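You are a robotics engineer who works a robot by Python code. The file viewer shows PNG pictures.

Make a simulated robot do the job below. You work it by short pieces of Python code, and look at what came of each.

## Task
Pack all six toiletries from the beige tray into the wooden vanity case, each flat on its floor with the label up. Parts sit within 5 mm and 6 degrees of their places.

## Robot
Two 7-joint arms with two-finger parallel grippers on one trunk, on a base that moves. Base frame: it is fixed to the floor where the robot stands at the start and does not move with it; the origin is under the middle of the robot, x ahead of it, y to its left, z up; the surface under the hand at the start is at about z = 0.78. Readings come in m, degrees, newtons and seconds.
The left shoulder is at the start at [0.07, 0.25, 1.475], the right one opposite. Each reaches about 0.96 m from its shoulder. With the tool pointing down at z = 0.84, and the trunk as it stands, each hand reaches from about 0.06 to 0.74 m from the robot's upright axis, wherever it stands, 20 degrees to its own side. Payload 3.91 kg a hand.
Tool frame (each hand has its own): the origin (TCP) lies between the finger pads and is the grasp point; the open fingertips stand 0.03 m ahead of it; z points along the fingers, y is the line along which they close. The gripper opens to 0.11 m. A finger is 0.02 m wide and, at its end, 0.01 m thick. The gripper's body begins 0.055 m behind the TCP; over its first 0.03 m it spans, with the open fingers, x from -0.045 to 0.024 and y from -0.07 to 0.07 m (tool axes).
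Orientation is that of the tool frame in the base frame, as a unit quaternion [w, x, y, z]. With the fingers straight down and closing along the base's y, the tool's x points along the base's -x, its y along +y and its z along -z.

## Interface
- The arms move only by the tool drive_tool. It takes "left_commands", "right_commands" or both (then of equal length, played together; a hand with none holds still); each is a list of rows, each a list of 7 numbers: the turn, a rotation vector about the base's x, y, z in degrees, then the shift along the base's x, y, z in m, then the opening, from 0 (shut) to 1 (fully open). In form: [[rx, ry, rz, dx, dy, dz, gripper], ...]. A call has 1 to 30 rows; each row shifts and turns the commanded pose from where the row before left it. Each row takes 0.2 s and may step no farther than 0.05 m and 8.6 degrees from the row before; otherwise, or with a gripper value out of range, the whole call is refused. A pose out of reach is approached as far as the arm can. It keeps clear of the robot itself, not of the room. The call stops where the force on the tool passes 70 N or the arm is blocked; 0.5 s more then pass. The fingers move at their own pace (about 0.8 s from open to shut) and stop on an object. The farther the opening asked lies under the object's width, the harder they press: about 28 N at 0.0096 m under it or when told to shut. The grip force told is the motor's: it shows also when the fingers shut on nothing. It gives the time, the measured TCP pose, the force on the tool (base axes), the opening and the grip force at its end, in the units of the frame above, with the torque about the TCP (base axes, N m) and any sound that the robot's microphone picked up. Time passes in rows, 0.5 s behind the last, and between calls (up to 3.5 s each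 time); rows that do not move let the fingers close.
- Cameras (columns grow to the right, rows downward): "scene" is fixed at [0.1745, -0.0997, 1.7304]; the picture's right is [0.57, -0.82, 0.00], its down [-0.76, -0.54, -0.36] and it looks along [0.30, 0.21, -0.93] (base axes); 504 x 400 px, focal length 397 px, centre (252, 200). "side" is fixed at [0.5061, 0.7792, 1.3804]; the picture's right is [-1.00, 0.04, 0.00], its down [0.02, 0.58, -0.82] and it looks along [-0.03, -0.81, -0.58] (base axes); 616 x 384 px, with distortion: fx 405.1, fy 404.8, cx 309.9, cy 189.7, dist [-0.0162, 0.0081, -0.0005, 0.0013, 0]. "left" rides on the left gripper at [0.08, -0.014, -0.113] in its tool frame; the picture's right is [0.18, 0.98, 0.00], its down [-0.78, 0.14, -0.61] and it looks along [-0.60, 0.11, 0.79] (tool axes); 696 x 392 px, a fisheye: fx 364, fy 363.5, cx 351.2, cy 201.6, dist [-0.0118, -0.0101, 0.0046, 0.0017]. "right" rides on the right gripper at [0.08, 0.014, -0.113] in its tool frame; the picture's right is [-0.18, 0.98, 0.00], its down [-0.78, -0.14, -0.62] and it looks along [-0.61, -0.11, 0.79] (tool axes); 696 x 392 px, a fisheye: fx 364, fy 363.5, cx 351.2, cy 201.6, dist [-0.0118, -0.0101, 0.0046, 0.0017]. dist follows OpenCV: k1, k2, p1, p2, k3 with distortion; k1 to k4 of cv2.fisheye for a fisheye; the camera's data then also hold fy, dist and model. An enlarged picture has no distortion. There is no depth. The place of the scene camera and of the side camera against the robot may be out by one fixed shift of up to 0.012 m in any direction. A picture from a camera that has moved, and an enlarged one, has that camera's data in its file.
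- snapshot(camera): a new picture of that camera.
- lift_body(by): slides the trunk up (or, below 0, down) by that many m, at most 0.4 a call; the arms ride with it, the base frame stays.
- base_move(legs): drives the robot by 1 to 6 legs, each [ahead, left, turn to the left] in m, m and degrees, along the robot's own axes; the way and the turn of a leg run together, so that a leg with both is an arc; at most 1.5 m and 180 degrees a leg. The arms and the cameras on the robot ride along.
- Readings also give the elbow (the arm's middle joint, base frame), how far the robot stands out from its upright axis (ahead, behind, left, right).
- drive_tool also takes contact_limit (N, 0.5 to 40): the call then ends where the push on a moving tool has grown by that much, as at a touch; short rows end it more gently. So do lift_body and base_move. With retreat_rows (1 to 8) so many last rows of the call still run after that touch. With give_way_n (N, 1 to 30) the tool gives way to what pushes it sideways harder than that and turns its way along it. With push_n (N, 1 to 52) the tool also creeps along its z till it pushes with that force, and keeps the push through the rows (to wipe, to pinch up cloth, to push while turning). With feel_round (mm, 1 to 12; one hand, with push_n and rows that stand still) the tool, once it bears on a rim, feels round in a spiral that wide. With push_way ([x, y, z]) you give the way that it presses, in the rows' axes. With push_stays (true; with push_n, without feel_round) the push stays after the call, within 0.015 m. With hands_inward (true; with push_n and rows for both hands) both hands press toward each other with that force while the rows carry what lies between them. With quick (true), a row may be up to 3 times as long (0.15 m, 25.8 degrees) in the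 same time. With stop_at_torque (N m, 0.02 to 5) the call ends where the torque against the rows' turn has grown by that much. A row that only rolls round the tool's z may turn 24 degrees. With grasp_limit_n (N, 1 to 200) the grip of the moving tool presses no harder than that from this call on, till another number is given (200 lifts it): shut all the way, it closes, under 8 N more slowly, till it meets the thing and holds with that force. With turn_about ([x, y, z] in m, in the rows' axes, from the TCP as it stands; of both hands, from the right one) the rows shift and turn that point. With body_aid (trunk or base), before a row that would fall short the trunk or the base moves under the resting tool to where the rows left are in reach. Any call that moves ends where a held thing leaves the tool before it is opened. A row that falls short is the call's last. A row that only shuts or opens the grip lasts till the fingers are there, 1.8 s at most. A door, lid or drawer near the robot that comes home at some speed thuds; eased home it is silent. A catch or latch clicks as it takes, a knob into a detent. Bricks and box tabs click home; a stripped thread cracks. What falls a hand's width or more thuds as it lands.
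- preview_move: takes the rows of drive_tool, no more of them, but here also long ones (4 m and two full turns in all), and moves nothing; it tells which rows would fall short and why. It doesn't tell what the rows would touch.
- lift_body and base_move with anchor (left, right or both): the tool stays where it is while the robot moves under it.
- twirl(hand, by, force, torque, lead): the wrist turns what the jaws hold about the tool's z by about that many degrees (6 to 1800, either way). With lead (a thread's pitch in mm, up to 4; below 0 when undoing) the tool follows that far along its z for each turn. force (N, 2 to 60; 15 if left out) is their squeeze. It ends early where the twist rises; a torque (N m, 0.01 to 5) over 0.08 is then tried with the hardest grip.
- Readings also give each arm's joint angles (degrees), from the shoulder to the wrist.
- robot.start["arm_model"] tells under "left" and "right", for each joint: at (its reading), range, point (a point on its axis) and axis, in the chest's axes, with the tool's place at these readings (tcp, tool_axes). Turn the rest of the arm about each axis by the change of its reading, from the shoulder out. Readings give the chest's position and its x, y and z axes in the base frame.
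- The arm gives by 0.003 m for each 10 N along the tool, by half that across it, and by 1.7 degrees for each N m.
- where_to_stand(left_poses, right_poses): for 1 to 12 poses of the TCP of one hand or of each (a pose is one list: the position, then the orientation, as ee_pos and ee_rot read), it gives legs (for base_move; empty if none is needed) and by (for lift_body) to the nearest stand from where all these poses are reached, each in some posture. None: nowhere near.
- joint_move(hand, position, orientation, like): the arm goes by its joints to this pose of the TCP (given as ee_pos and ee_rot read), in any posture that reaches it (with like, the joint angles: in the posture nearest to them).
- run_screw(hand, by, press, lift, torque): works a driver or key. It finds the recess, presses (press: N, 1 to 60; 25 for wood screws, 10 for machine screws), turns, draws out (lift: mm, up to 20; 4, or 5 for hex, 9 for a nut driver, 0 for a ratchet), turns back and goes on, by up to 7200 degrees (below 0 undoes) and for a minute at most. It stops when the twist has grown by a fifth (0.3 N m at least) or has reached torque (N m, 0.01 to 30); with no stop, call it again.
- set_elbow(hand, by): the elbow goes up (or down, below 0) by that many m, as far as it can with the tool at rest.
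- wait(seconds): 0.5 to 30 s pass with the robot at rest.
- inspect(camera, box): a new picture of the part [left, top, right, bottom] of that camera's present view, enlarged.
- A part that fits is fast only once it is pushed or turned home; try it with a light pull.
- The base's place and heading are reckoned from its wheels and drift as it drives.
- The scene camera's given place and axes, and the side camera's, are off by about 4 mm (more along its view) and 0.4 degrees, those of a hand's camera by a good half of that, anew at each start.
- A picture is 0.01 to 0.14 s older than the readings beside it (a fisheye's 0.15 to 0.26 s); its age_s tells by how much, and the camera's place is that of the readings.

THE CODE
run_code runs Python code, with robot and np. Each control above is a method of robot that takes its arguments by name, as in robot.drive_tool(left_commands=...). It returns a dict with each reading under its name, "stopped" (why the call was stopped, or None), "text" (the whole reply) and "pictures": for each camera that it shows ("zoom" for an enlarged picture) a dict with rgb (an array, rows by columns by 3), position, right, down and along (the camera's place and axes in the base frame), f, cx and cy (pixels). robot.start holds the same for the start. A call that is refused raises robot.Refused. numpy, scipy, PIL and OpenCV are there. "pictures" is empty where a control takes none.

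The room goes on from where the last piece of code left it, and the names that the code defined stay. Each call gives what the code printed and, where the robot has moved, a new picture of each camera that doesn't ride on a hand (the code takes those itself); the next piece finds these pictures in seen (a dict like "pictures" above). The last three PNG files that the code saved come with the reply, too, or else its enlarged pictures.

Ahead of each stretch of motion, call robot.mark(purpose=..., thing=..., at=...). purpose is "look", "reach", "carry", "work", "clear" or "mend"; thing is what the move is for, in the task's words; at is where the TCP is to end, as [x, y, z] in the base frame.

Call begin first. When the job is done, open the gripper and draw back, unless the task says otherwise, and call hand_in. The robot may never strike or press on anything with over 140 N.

Request:
begin()

```text
The code runs in /workdir/runs/start0.
time_s: 0.0
left_ee_pos: [0.6218, 0.3533, 1.0687]
left_ee_rot: [-0.001, 0.0, 1.0, 0.0]
left_wrist_force: [-1.3, 0.1, -0.9]
left_ft_torque: [-0.01, 0.01, 0.01]
left_grip_width: 0.1103
left_finger_force: 0.0
left_joint angles: [37.6, 39.1, -38.3, 84.3, 50.7, -96.0, 24.8]
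left_elbow: [0.2765, 0.493, 1.2324]
right_ee_pos: [0.4836, -0.1263, 1.0392]
right_ee_rot: [-0.001, 0.0, 1.0, -0.001]
right_wrist_force: [0.9, -0.2, 0.6]
right_ft_torque: [-0.01, 0.01, -0.04]
right_grip_width: 0.1102
right_finger_force: 0.0
right_joint angles: [13.6, 7.9, -26.1, 106.6, 14.2, -114.7, 30.2]
right_elbow: [0.181, -0.2956, 1.0917]
trunk travel left (down, up): [-0.91, 0.03]
robot x, y, heading: [-0.0012, 0.0032, 0.2]
stands out: [0.674, 0.29, 0.58, 0.365]
chest position: [0.005, -0.0001, 1.474]
chest axes: [[1.0, 0.0, -0.0033], [0.0, 1.0, -0.0009], [0.0033, 0.0009, 1.0]]
at 0 s; pictures: scene, side
```

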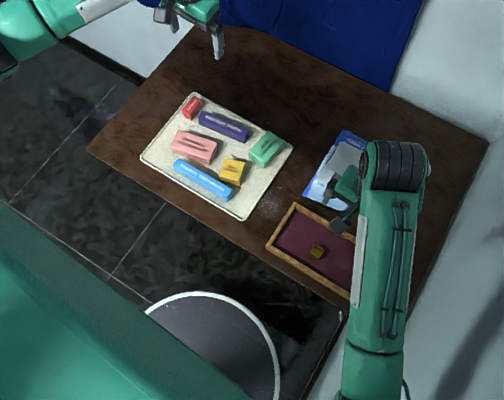

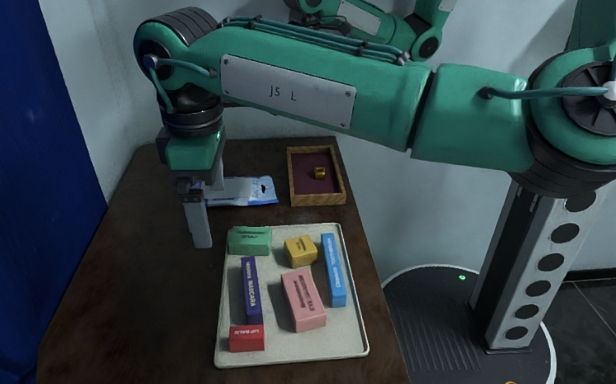

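```python
from PIL import Image
import cv2, json
print(robot.start.keys())
def save(p,name):
    Image.fromarray(np.asarray(p['rgb']).astype(np.uint8)).save(name)
def cam(p): return {k:v for k,v in p.items() if k!='rgb'}
P={}
r=robot.inspect(camera='scene',box=[130,80,310,230]); P['s_tray']=r['pictures']['zoom']; save(P['s_tray'],'a.png'); print(cam(P['s_tray']),P['s_tray']['rgb'].shape)
r=robot.inspect(camera='scene',box=[255,190,375,310]); P['s_case']=r['pictures']['zoom']; save(P['s_case'],'b.png'); print(cam(P['s_case']))
r=robot.inspect(camera='side',box=[270,130,370,220]); P['d_case']=r['pictures']['zoom']; save(P['d_case'],'c.png'); print(cam(P['d_case']))
print(r['text'])
```

```text
dict_keys(['stopped', 'text', 'time_s', 'left_ee_pos', 'left_ee_rot', 'left_wrist_force', 'left_ft_torque', 'left_grip_width', 'left_finger_force', 'left_joint angles', 'left_elbow', 'right_ee_pos', 'right_ee_rot', 'right_wrist_force', 'right_ft_torque', 'right_grip_width', 'right_finger_force', 'right_joint angles', 'right_elbow', 'trunk travel left (down, up)', 'robot x, y, heading', 'stands out', 'chest position', 'chest axes', 'pictures', 'arm_model'])
{'position': array([ 0.1745, -0.0997,  1.7304]), 'right': array([ 0.5736, -0.8191,  0.    ]), 'down': array([-0.7639, -0.535 , -0.3609]), 'along': array([ 0.2956,  0.207 , -0.9326]), 'f': 1059.6, 'cx': 337.3, 'cy': 320.0, 'age_s': 0.045} (400, 504, 3)
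{'position': array([ 0.1745, -0.0997,  1.7304]), 'right': array([ 0.5736, -0.8191,  0.    ]), 'down': array([-0.7639, -0.535 , -0.3609]), 'along': array([ 0.2956,  0.207 , -0.9326]), 'f': 1324.5, 'cx': 42.0, 'cy': 33.3, 'age_s': 0.045}
{'position': array([0.5061, 0.7792, 1.3804]), 'right': array([-0.9992,  0.0405,  0.    ]), 'down': array([ 0.0235,  0.5781, -0.8156]), 'along': array([-0.0331, -0.8149, -0.5786]), 'f': 1730.2, 'cx': 264.9, 'cy': 255.1, 'age_s': 0.043}
4.27 times; it has an f, cx and cy of its own
at 0 s; pictures: a.png, b.png, c.png
```

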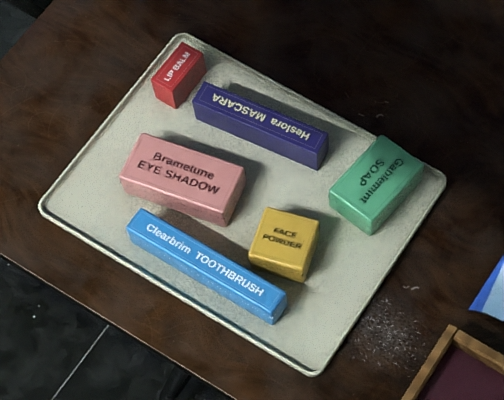

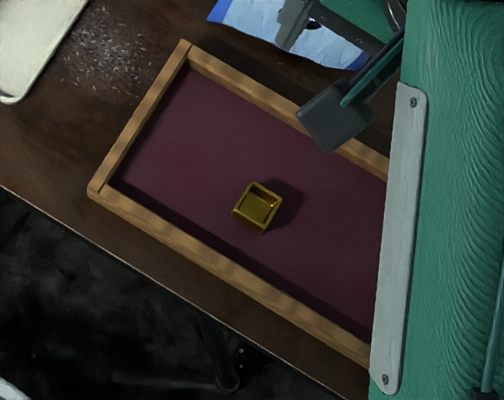

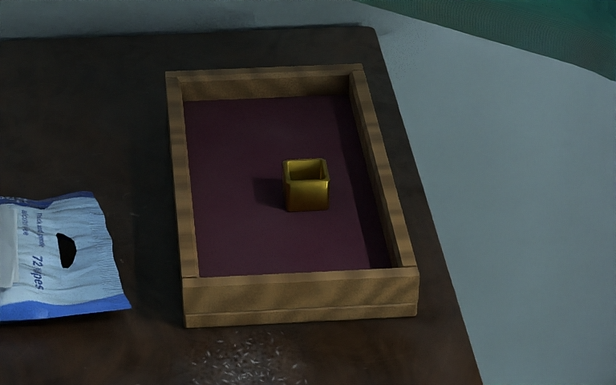

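```python
r=robot.snapshot(camera='left'); P['l0']=r['pictures']['left']; save(P['l0'],'a.png'); print(cam(P['l0']))
r=robot.snapshot(camera='right'); P['r0']=r['pictures']['right']; save(P['r0'],'b.png'); print(cam(P['r0']))
r=robot.inspect(camera='side',box=[200,215,380,375]); P['d_tray']=r['pictures']['zoom']; save(P['d_tray'],'c.png'); print(cam(P['d_tray']))
print({k:cam(v) for k,v in robot.start['pictures'].items()})
print(robot.start['arm_model'])
```

```text
{'position': array([0.5419, 0.3379, 1.1801]), 'right': array([-0.1793,  0.9838, -0.0026]), 'down': array([0.7749, 0.1428, 0.6157]), 'along': array([ 0.6061,  0.1085, -0.788 ]), 'f': 364.0, 'cx': 351.2, 'cy': 201.6, 'fy': 363.5, 'dist': array([-0.0118, -0.0101,  0.0046,  0.0017]), 'model': 'fisheye', 'age_s': 0.221}
{'position': array([ 0.4041, -0.1117,  1.1514]), 'right': array([ 0.1772,  0.9842, -0.001 ]), 'down': array([ 0.7766, -0.1391,  0.6144]), 'along': array([ 0.6046, -0.1096, -0.7889]), 'f': 364.0, 'cx': 351.2, 'cy': 201.6, 'fy': 363.5, 'dist': array([-0.0118, -0.0101,  0.0046,  0.0017]), 'model': 'fisheye', 'age_s': 0.169}
{'position': array([0.5061, 0.7792, 1.3804]), 'right': array([-0.9992,  0.0405,  0.    ]), 'down': array([ 0.0235,  0.5781, -0.8156]), 'along': array([-0.0331, -0.8149, -0.5786]), 'f': 967.7, 'cx': 356.2, 'cy': -60.6, 'age_s': 0.043}
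{'scene': {'position': array([ 0.1745, -0.0997,  1.7304]), 'right': array([ 0.5736, -0.8191,  0.    ]), 'down': array([-0.7639, -0.535 , -0.3609]), 'along': array([ 0.2956,  0.207 , -0.9326]), 'f': 397.4, 'cx': 252.0, 'cy': 200.0, 'age_s': 0.045}, 'right': {'position': array([ 0.4041, -0.1117,  1.1514]), 'right': array([ 0.1772,  0.9842, -0.001 ]), 'down': array([ 0.7766, -0.1391,  0.6144]), 'along': array([ 0.6046, -0.1096, -0.7889]), 'f': 364.0, 'cx': 351.2, 'cy': 201.6, 'fy': 363.5, 'dist': array([-0.0118, -0.0101,  0.0046,  0.0017]), 'model': 'fisheye', 'age_s': 0.169}, 'left': {'position': array([0.5419, 0.3379, 1.1801]), 'right': array([-0.1793,  0.9838, -0.0026]), 'down': array([0.7749, 0.1428, 0.6157]), 'along': array([ 0.6061,  0.1085, -0.788 ]), 'f': 364.0, 'cx': 351.2, 'cy': 201.6, 'fy': 363.5, 'dist': array([-0.0118, -0.0101,  0.0046,  0.0017]), 'model': 'fisheye', 'age_s': 0.221}, 'side': {'position': array([0.5061, 0.7792, 1.3804]), 'right': array([-0.9992,  0.0405,  0.    ]), 'down': array([ 0.0235,  0.5781, -0.8156]), 'along': array([-0.0331, -0.8149, -0.5786]), 'f': 405.1, 'cx': 309.9, 'cy': 189.7, 'fy': 404.8, 'dist': array([-0.0162,  0.0081, -0.0005,  0.0013,  0.    ]), 'model': 'radial', 'age_s': 0.043}}
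{'left': {'at': [37.62, 39.14, -38.32, 84.33, 50.74, -96.04, 24.77], 'range': [[-66.0, 170.0], [-23.0, 147.0], [-147.0, 147.0], [2.0, 144.0], [-164.0, 164.0], [-115.0, 115.0], [-172.0, 172.0]], 'point': [[0.0651, 0.173, 0.0007], [0.0651, 0.2486, 0.0008], [0.1222, 0.3244, -0.0727], [0.2725, 0.4917, -0.2406], [0.3871, 0.4559, -0.2401], [0.6142, 0.3512, -0.2124], [0.6145, 0.3513, -0.2674]], 'axis': [[0.0, -1.0, -0.0009], [0.79, -0.0006, 0.6131], [-0.4756, -0.6318, 0.6121], [-0.1861, -0.6078, -0.7719], [-0.9026, 0.4162, -0.1101], [-0.4184, -0.9082, -0.0037], [-0.006, -0.0013, 1.0]], 'slides': [False, False, False, False, False, False, False], 'tcp': [0.6154, 0.3515, -0.4024], 'tool_axes': [[-1.0, -0.0006, -0.006], [-0.0006, 1.0, 0.0013], [0.006, 0.0013, -1.0]]}, 'right': {'at': [13.58, 7.92, -26.1, 106.56, 14.19, -114.75, 30.21], 'range': [[-66.0, 170.0], [-23.0, 147.0], [-147.0, 147.0], [2.0, 144.0], [-164.0, 164.0], [-115.0, 115.0], [-172.0, 172.0]], 'point': [[0.0651, -0.1758, 0.0004], [0.0651, -0.2514, 0.0003], [0.0934, -0.2678, -0.1151], [0.1771, -0.2974, -0.3814], [0.2794, -0.2435, -0.3489], [0.4763, -0.1287, -0.2424], [0.4766, -0.1286, -0.2974]], 'axis': [[0.0, -1.0, -0.0009], [-0.9713, 0.0002, -0.238], [0.2357, -0.1368, -0.9621], [0.3978, -0.8897, 0.224], [0.7827, 0.4565, 0.4231], [0.503, -0.8643, 0.0019], [0.0053, 0.0008, -1.0]], 'slides': [False, False, False, False, False, False, False], 'tcp': [0.4773, -0.1285, -0.4324], 'tool_axes': [[-1.0, 0.0002, -0.0053], [0.0002, 1.0, 0.0008], [0.0053, 0.0008, -1.0]]}}
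at 0 s; pictures: a.png, b.png, c.png
```

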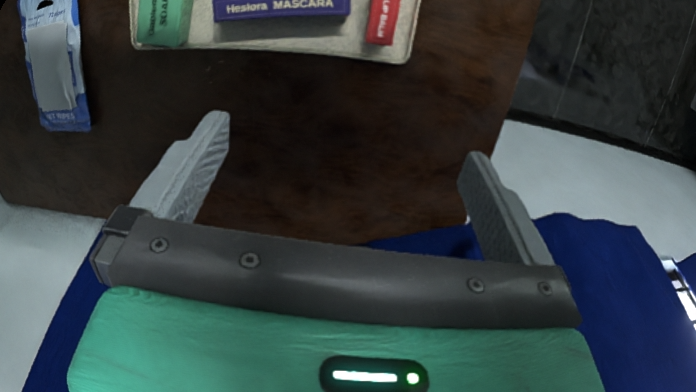

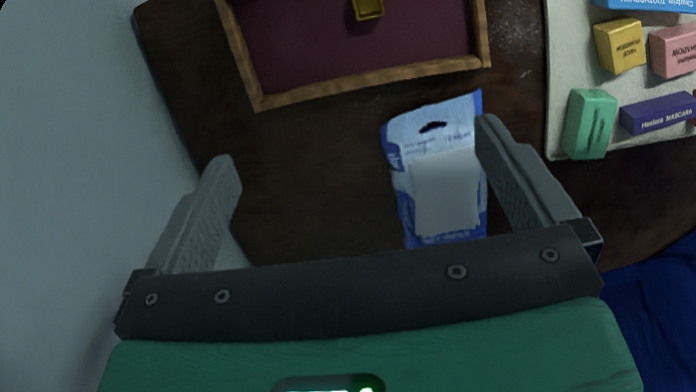

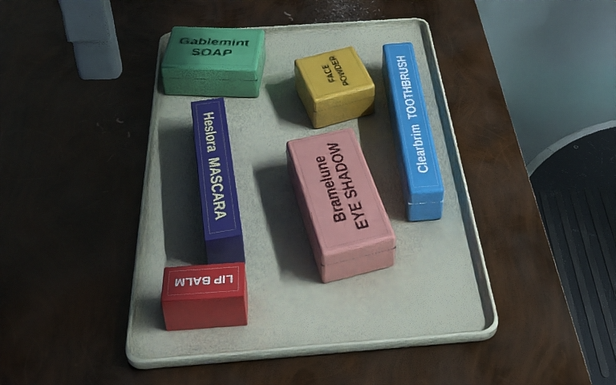

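```python
import os
def zoom(camera,box,name):
    r=robot.inspect(camera=camera,box=box); p=r['pictures']['zoom']; P[name]=p; save(p,name+'.png'); return p
def big(p,name,s=2):
    im=cv2.resize(np.asarray(p['rgb']).astype(np.uint8),None,fx=s,fy=s,interpolation=cv2.INTER_CUBIC); Image.fromarray(im).save(name)
def proj(p,X):
    X=np.atleast_2d(np.array(X,float))-p['position']
    x=X@p['right'];y=X@p['down'];z=X@p['along']
    fy=p.get('fy',p['f'])
    m=p.get('model')
    if m=='fisheye':
        r=np.hypot(x,y); th=np.arctan2(r,z); k=p['dist']
        td=th*(1+k[0]*th**2+k[1]*th**4+k[2]*th**6+k[3]*th**8)
        a=x/r*td;b=y/r*td
    else:
        a=x/z;b=y/z
        if m=='radial':
            k=p['dist'];r2=a*a+b*b;g=1+k[0]*r2+k[1]*r2**2+k[4]*r2**3
            a,b=a*g+2*k[2]*a*b+k[3]*(r2+2*a*a), b*g+k[2]*(r2+2*b*b)+2*k[3]*a*b
    return np.c_[p['f']*a+p['cx'],fy*b+p['cy']]
def ray(p,uv):
    u,v=uv; fy=p.get('fy',p['f'])
    a=(u-p['cx'])/p['f'];b=(v-p['cy'])/fy
    m=p.get('model')
    if m=='fisheye':
        td=np.hypot(a,b);th=td;k=p['dist']
        for i in range(20): th=td/(1+k[0]*th**2+k[1]*th**4+k[2]*th**6+k[3]*th**8)
        d=np.array([a/td*np.sin(th),b/td*np.sin(th),np.cos(th)])
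    else:
        if m=='radial':
            a,b=cv2.undistortPoints(np.array([[[a,b]]]),np.eye(3),np.array(p['dist']))[0,0]
        d=np.array([a,b,1.])
    d=d[0]*p['right']+d[1]*p['down']+d[2]*p['along']
    return d/np.linalg.norm(d)
def onz(p,uv,z):
    d=ray(p,uv); return p['position']+d*(z-p['position'][2])/d[2]
def tri(*obs):
    A=np.zeros((3,3));b=np.zeros(3)
    for p,uv in obs:
        d=ray(p,uv);M=np.eye(3)-np.outer(d,d);A+=M;b+=M@p['position']
    X=np.linalg.solve(A,b)
    return X,[np.linalg.norm(np.cross(X-p['position'],ray(p,uv))) for p,uv in obs]
zoom('scene',[172,84,256,150],'s1')
zoom('scene',[160,122,244,188],'s2')
zoom('scene',[166,146,250,212],'s3')
zoom('scene',[210,122,294,188],'s4')
zoom('scene',[258,196,342,262],'s5')
zoom('scene',[282,232,366,298],'s6')
zoom('side',[215,215,317,279],'d1')
zoom('side',[270,222,372,286],'d2')
zoom('side',[270,268,372,336],'d3')
zoom('side',[205,250,307,314],'d4')
zoom('side',[205,300,307,364],'d5')
zoom('side',[266,143,368,209],'d6')
for n in ['s1','s2','s3']: big(P[n],n+'b.png')
```

```text
at 0 s; pictures: s1b.png, s2b.png, s3b.png
```

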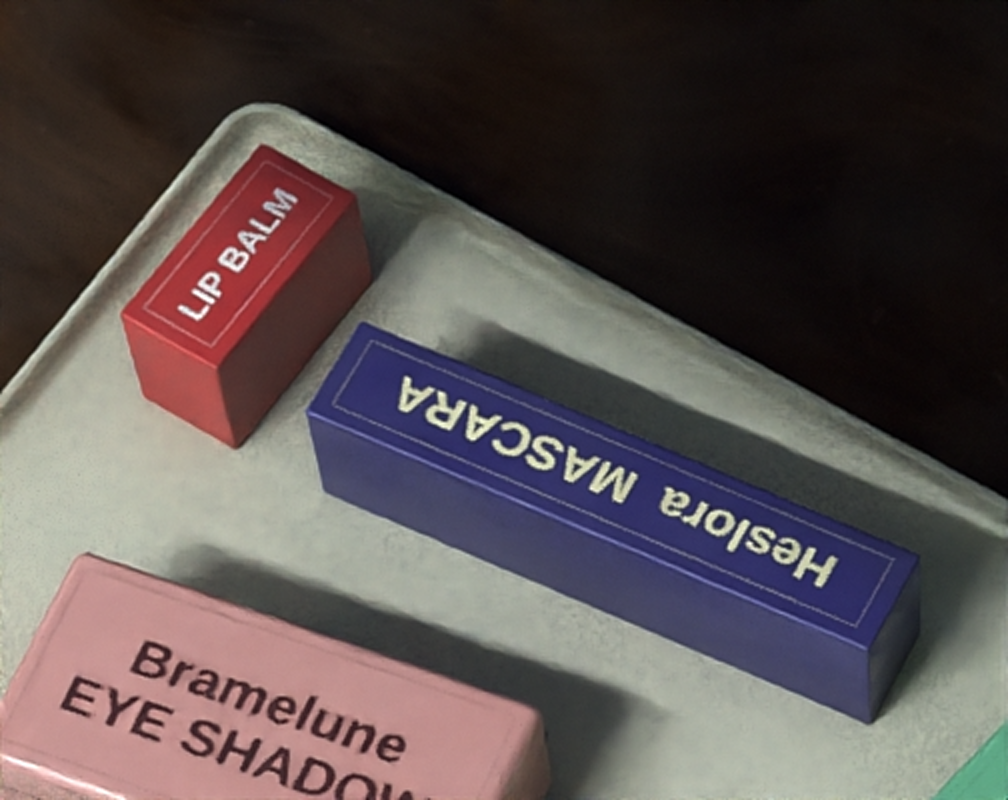

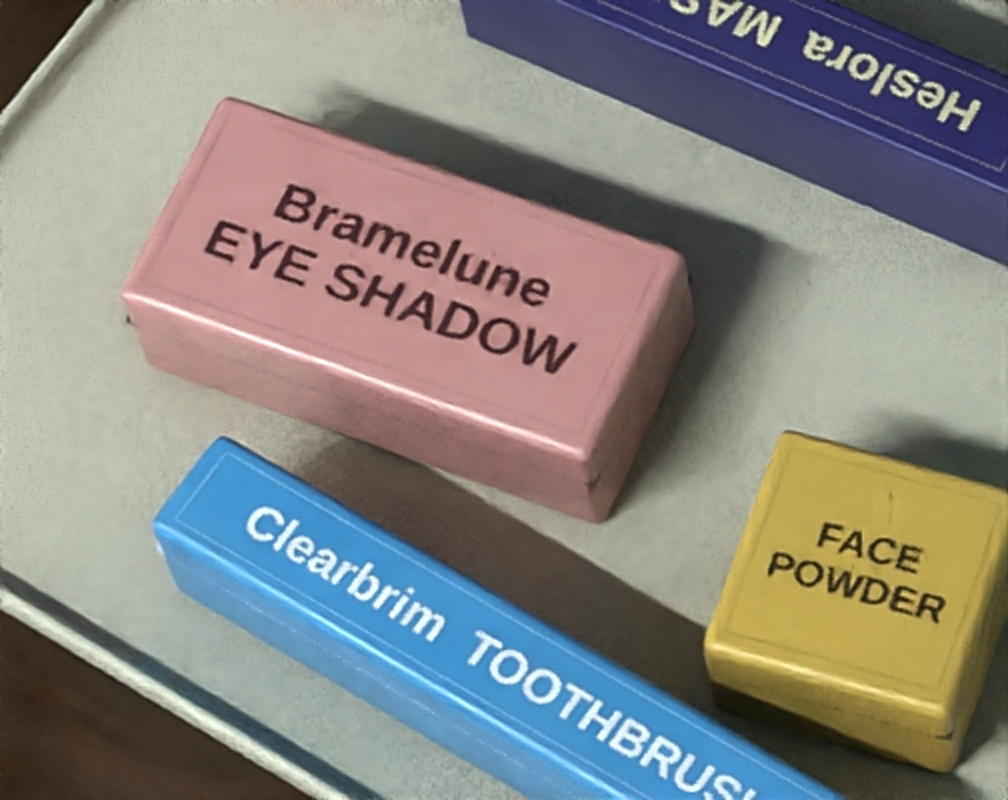

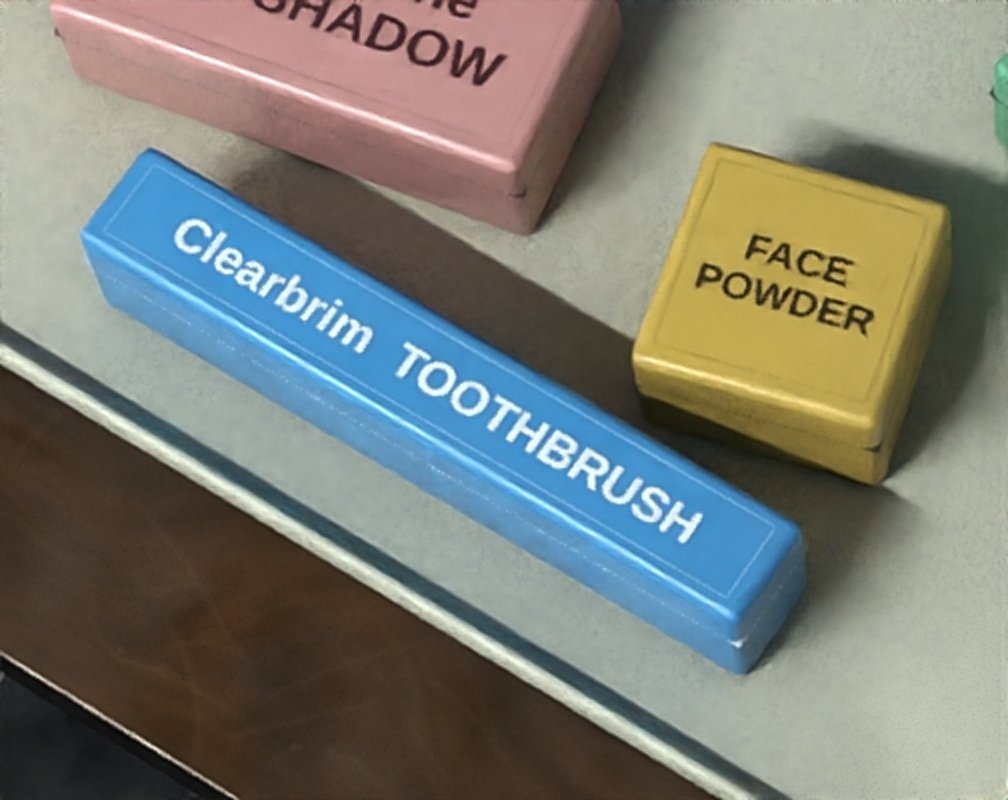

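```python
for n in ['s4','s5','s6']: big(P[n],n+'b.png')
```

```text
at 0 s; pictures: s4b.png, s5b.png, s6b.png
```

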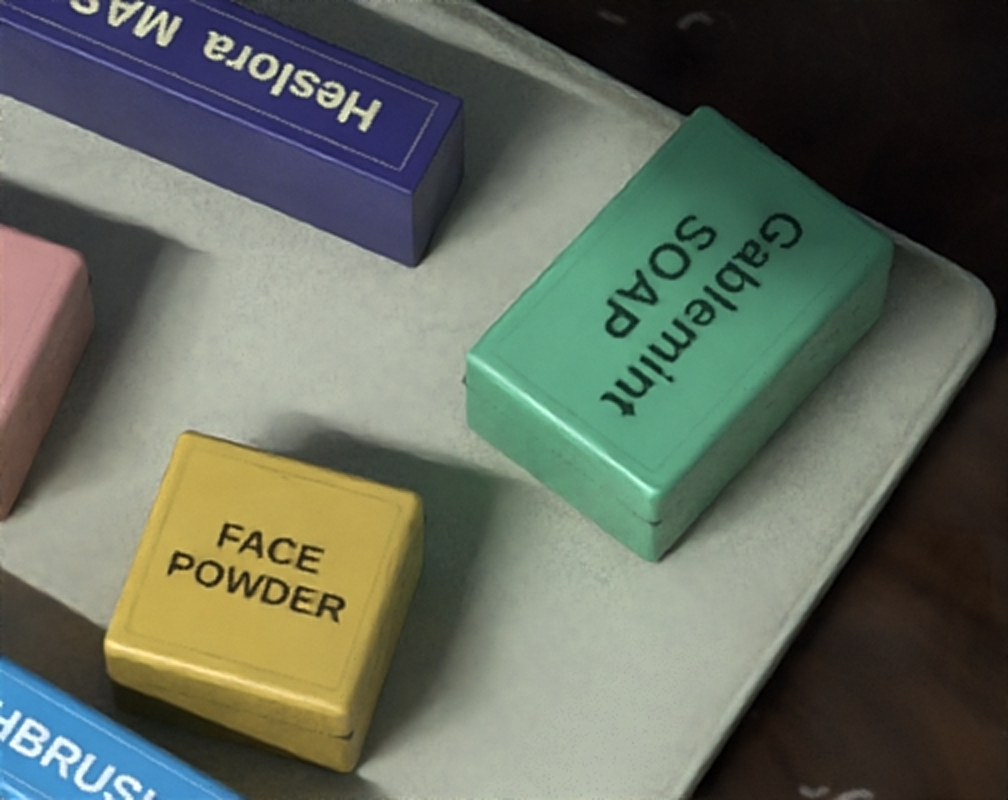

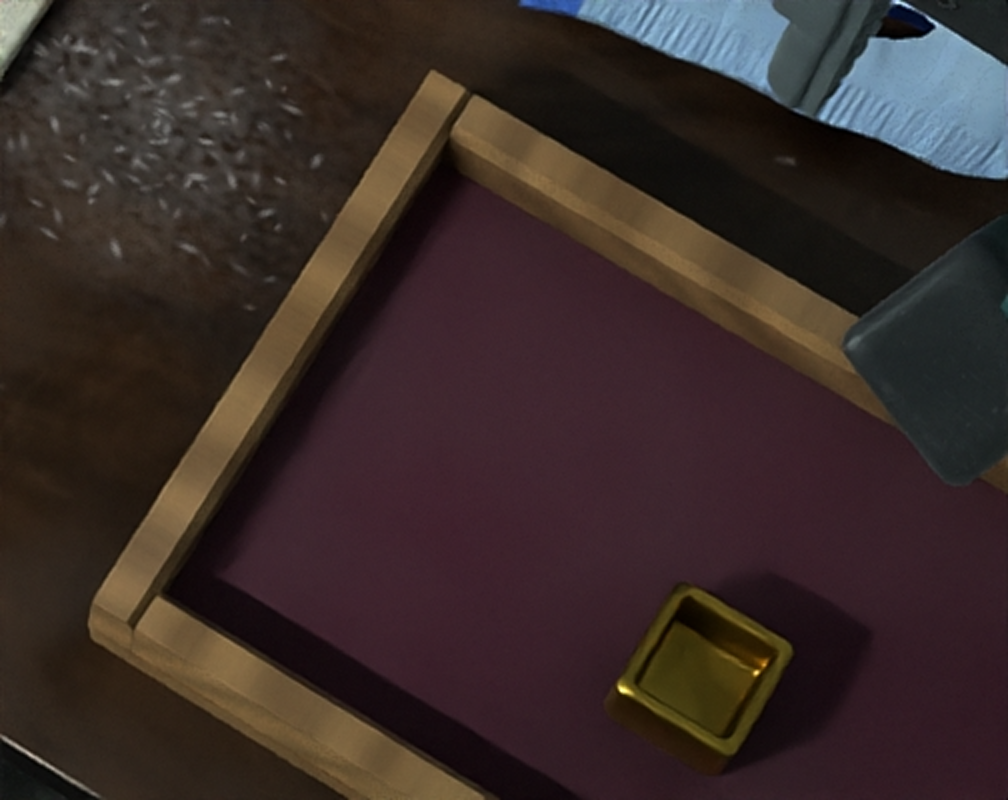

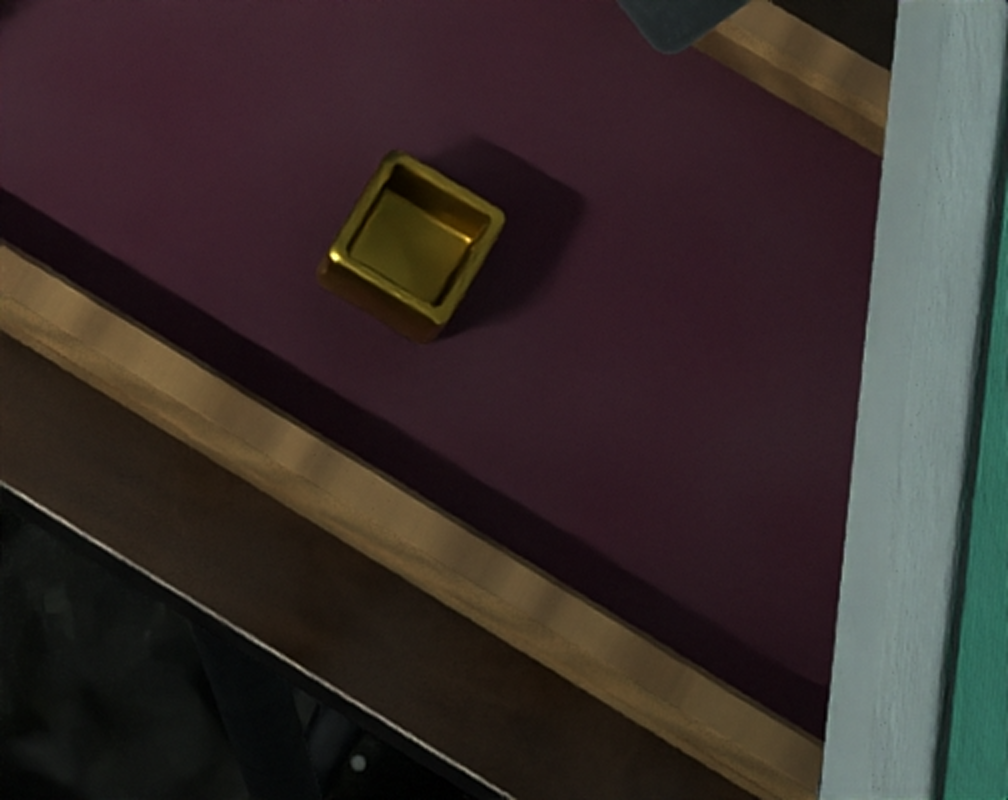

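```python
for n in ['d1','d2','d3']: big(P[n],n+'b.png')
```

```text
at 0 s; pictures: d1b.png, d2b.png, d3b.png
```

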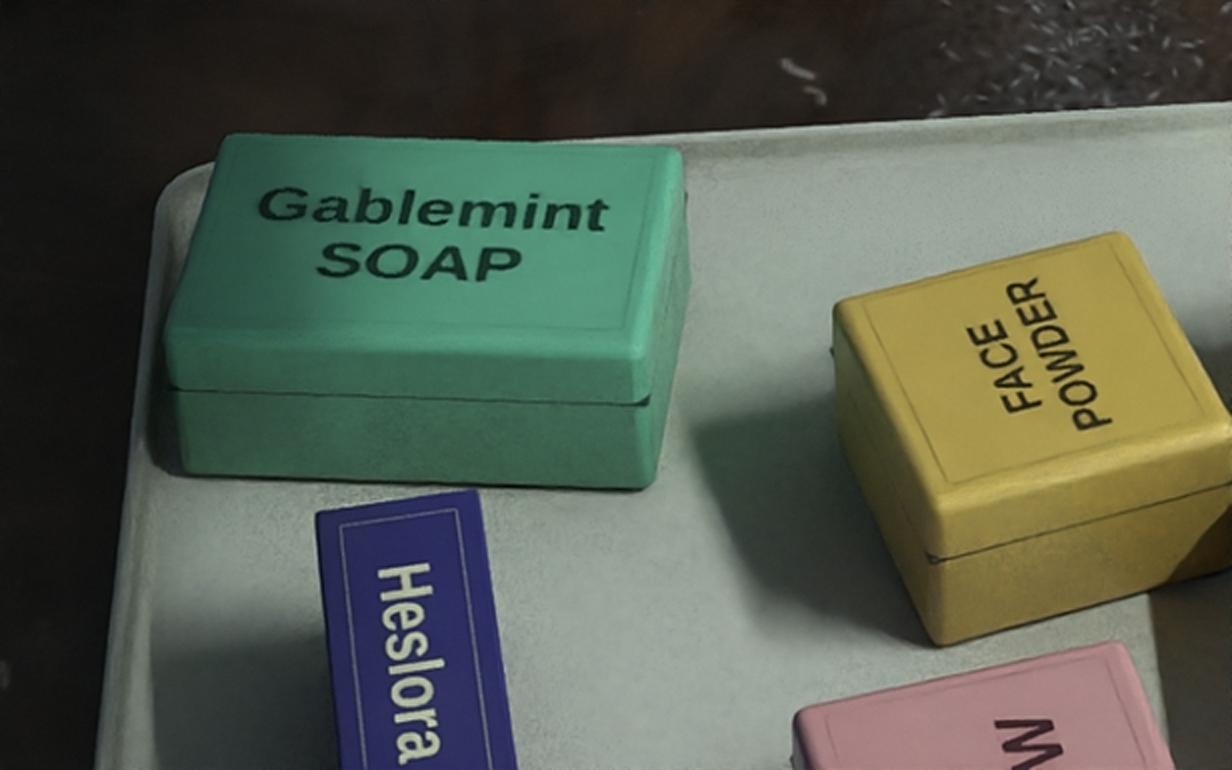

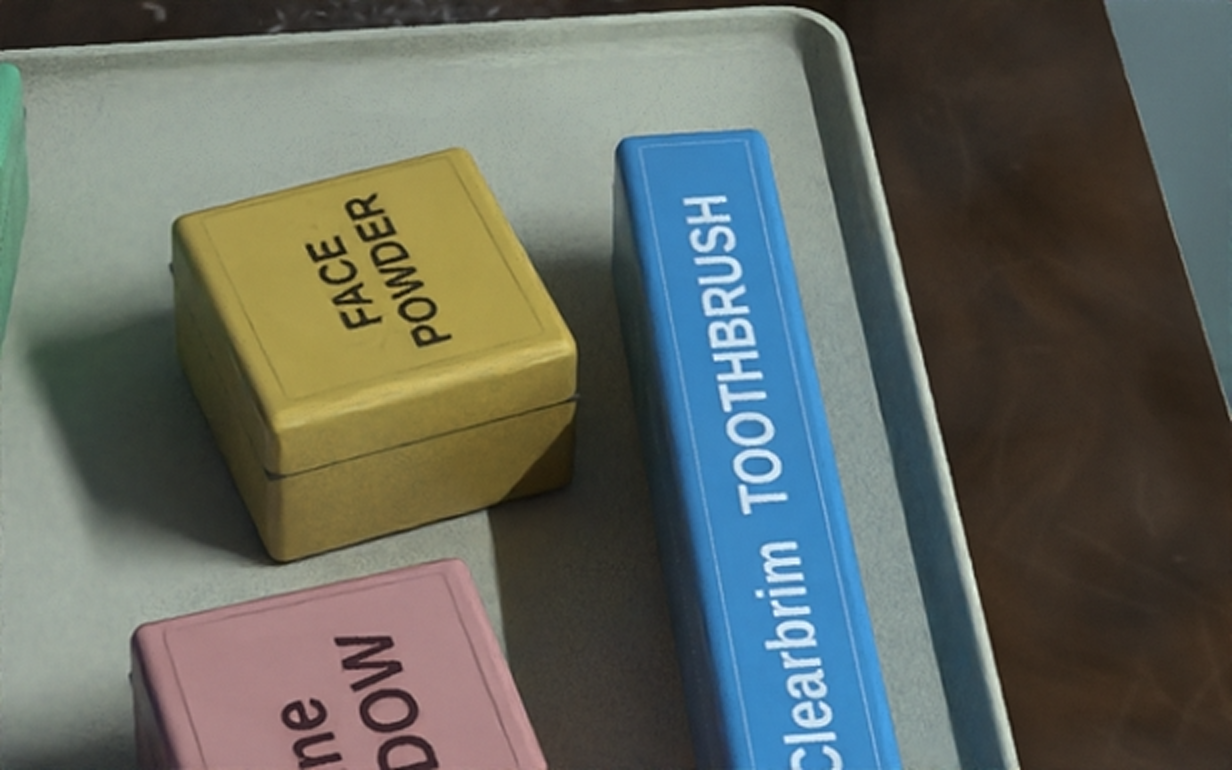

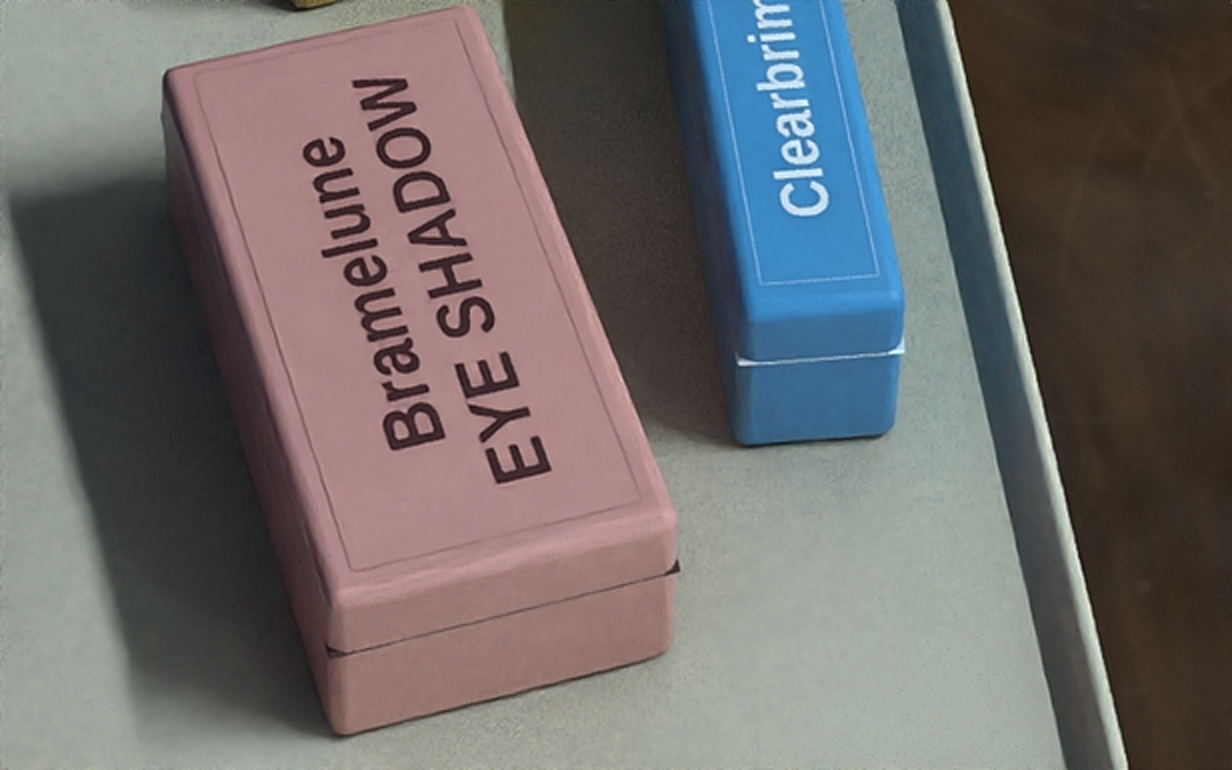

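```python
for n in ['d4','d5','d6']: big(P[n],n+'b.png')
```

```text
at 0 s; pictures: d4b.png, d5b.png, d6b.png
```

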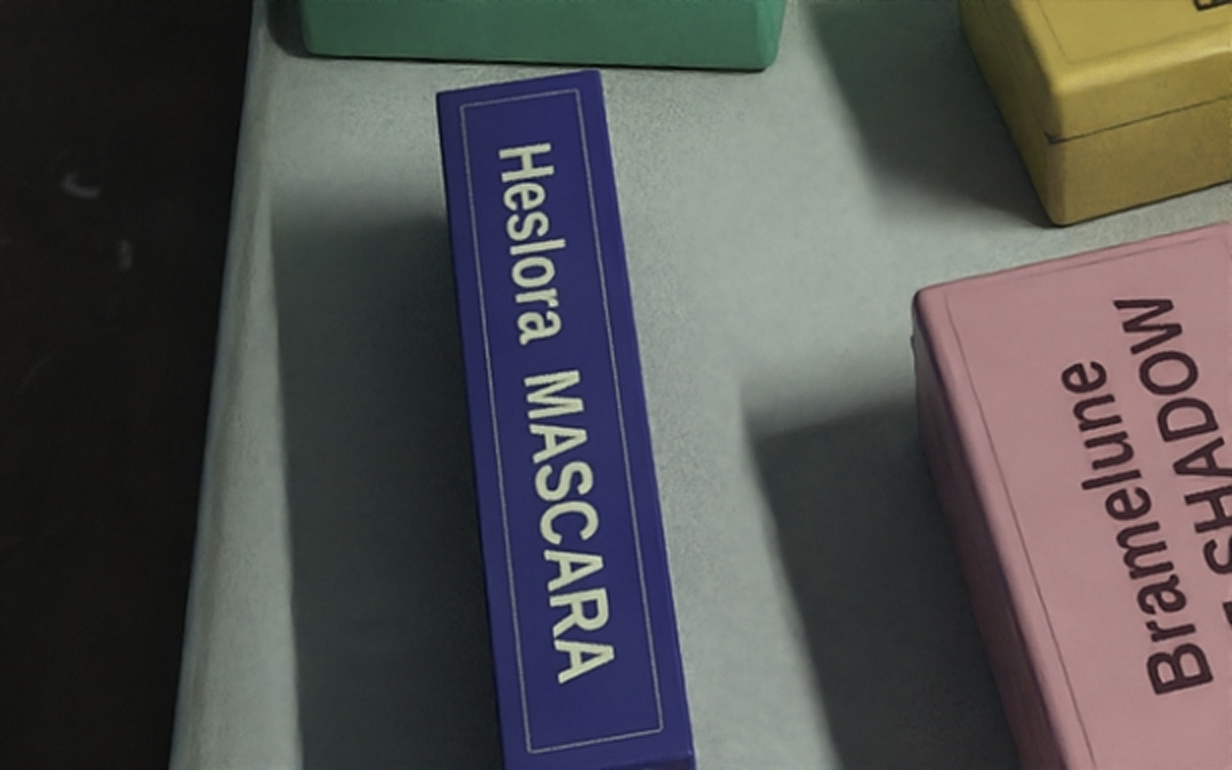

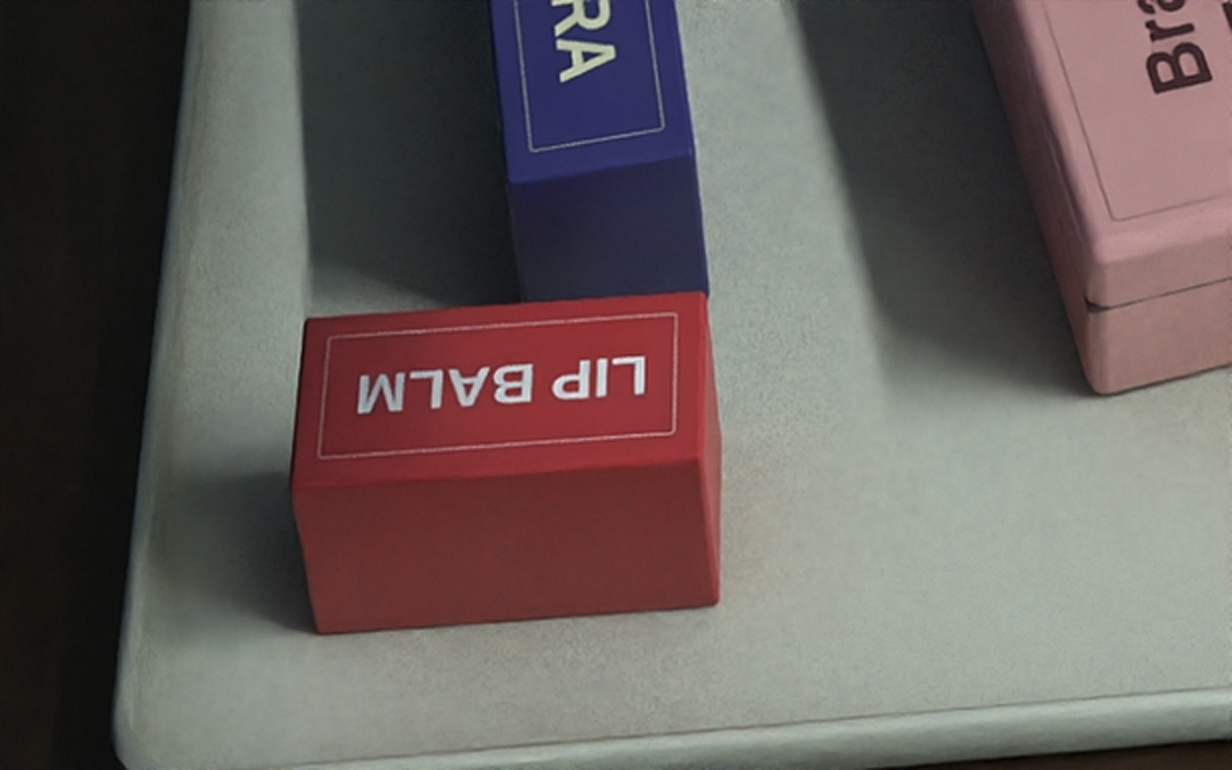

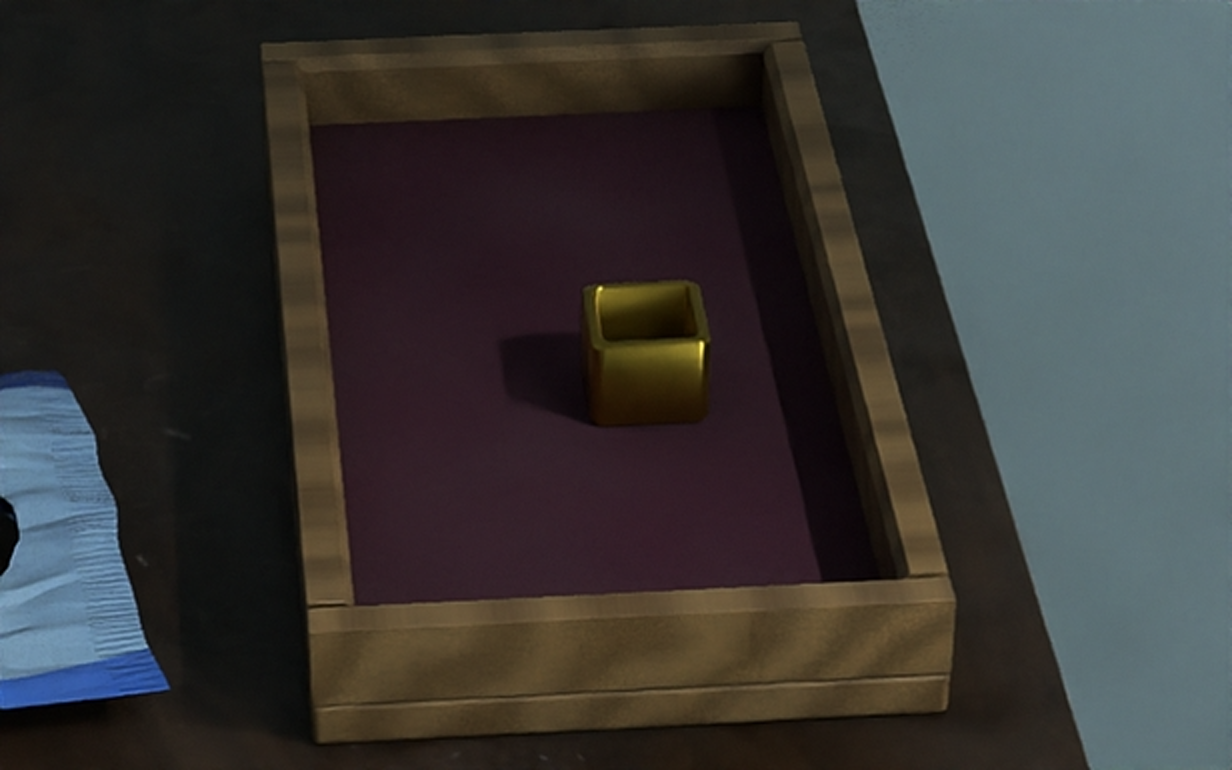

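```python
zoom('right',[200,0,400,120],'r1'); zoom('right',[330,0,520,110],'r2'); zoom('right',[530,0,696,170],'r3')
zoom('left',[115,0,275,80],'l1'); zoom('left',[270,0,430,80],'l2')
for n in ['r1','r2','r3']: big(P[n],n+'b.png',1.5); print(cam(P[n]))
```

```text
{'position': array([ 0.4041, -0.1117,  1.1514]), 'right': array([ 0.1772,  0.9842, -0.001 ]), 'down': array([ 0.7766, -0.1391,  0.6144]), 'along': array([ 0.6046, -0.1096, -0.7889]), 'f': 1062.6, 'cx': 534.5, 'cy': 826.9, 'age_s': 0.169}
{'position': array([ 0.4041, -0.1117,  1.1514]), 'right': array([ 0.1772,  0.9842, -0.001 ]), 'down': array([ 0.7766, -0.1391,  0.6144]), 'along': array([ 0.6046, -0.1096, -0.7889]), 'f': 1090.2, 'cx': 71.5, 'cy': 861.7, 'age_s': 0.169}
{'position': array([ 0.4041, -0.1117,  1.1514]), 'right': array([ 0.1772,  0.9842, -0.001 ]), 'down': array([ 0.7766, -0.1391,  0.6144]), 'along': array([ 0.6046, -0.1096, -0.7889]), 'f': 565.4, 'cx': -304.8, 'cy': 667.7, 'age_s': 0.169}
at 0 s; pictures: r1b.png, r2b.png, r3b.png
```

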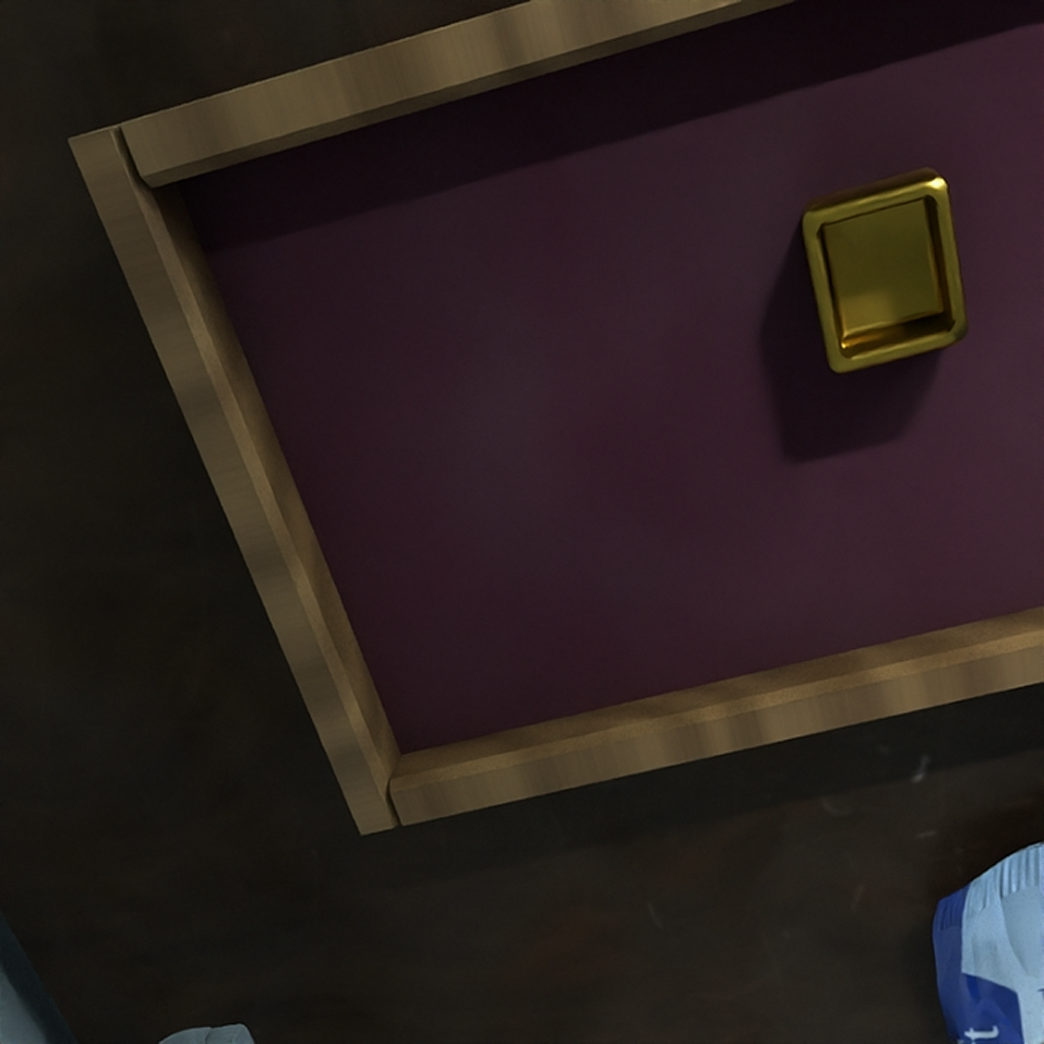

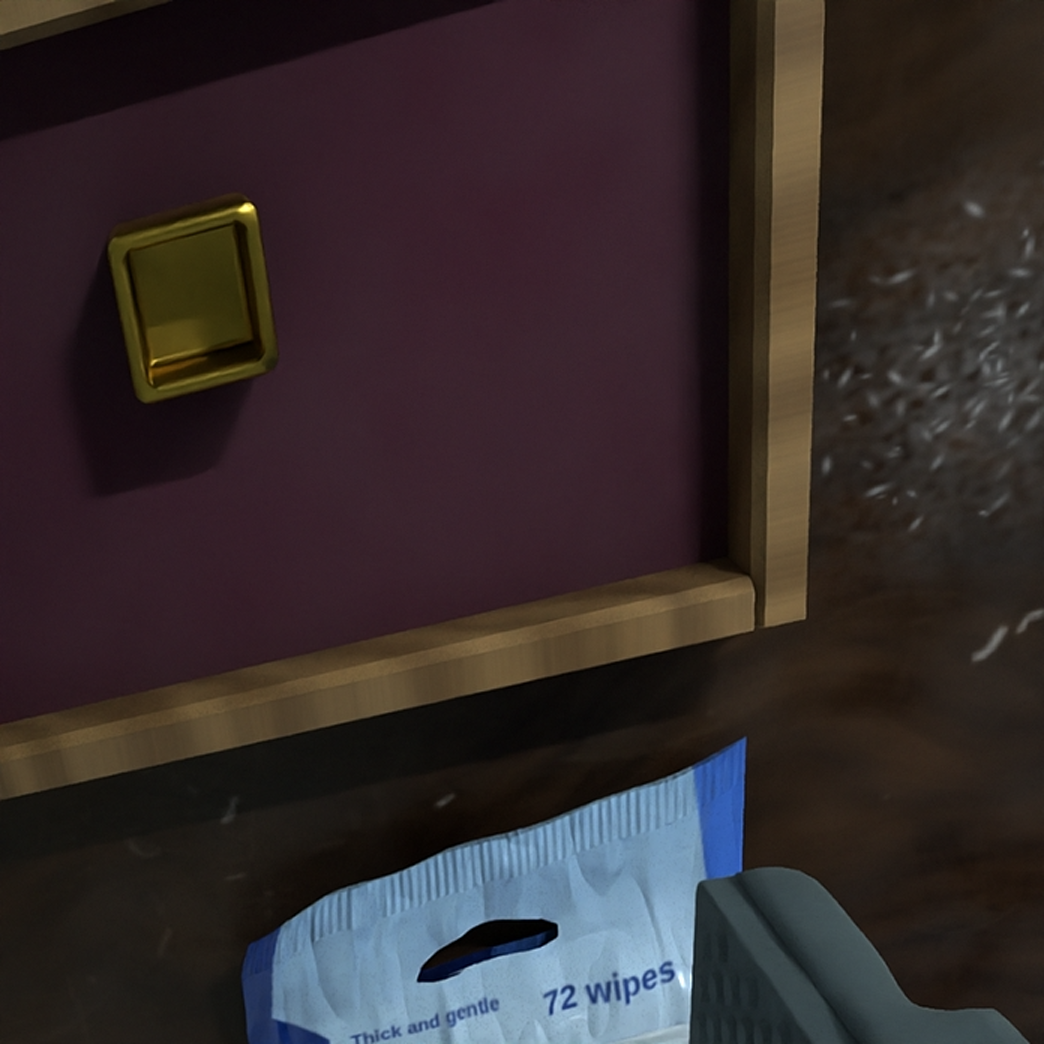

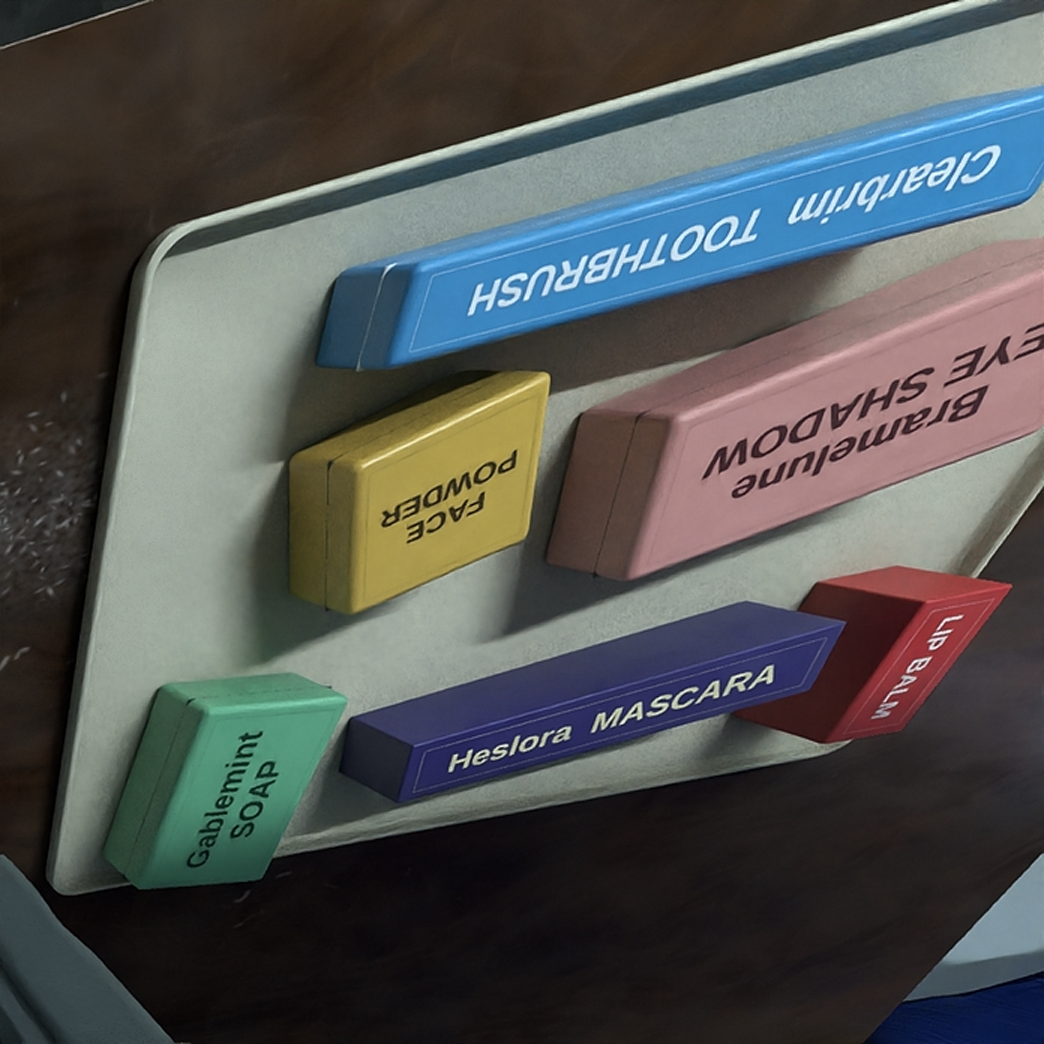

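```python
for n in ['l1','l2']: big(P[n],n+'b.png',1.5); print(cam(P[n]))
```

```text
{'position': array([0.5419, 0.3379, 1.1801]), 'right': array([-0.1793,  0.9838, -0.0026]), 'down': array([0.7749, 0.1428, 0.6157]), 'along': array([ 0.6061,  0.1085, -0.788 ]), 'f': 1041.3, 'cx': 926.6, 'cy': 928.2, 'age_s': 0.221}
{'position': array([0.5419, 0.3379, 1.1801]), 'right': array([-0.1793,  0.9838, -0.0026]), 'down': array([0.7749, 0.1428, 0.6157]), 'along': array([ 0.6061,  0.1085, -0.788 ]), 'f': 1381.1, 'cx': 353.4, 'cy': 1027.5, 'age_s': 0.221}
at 0 s; pictures: l1b.png, l2b.png
```

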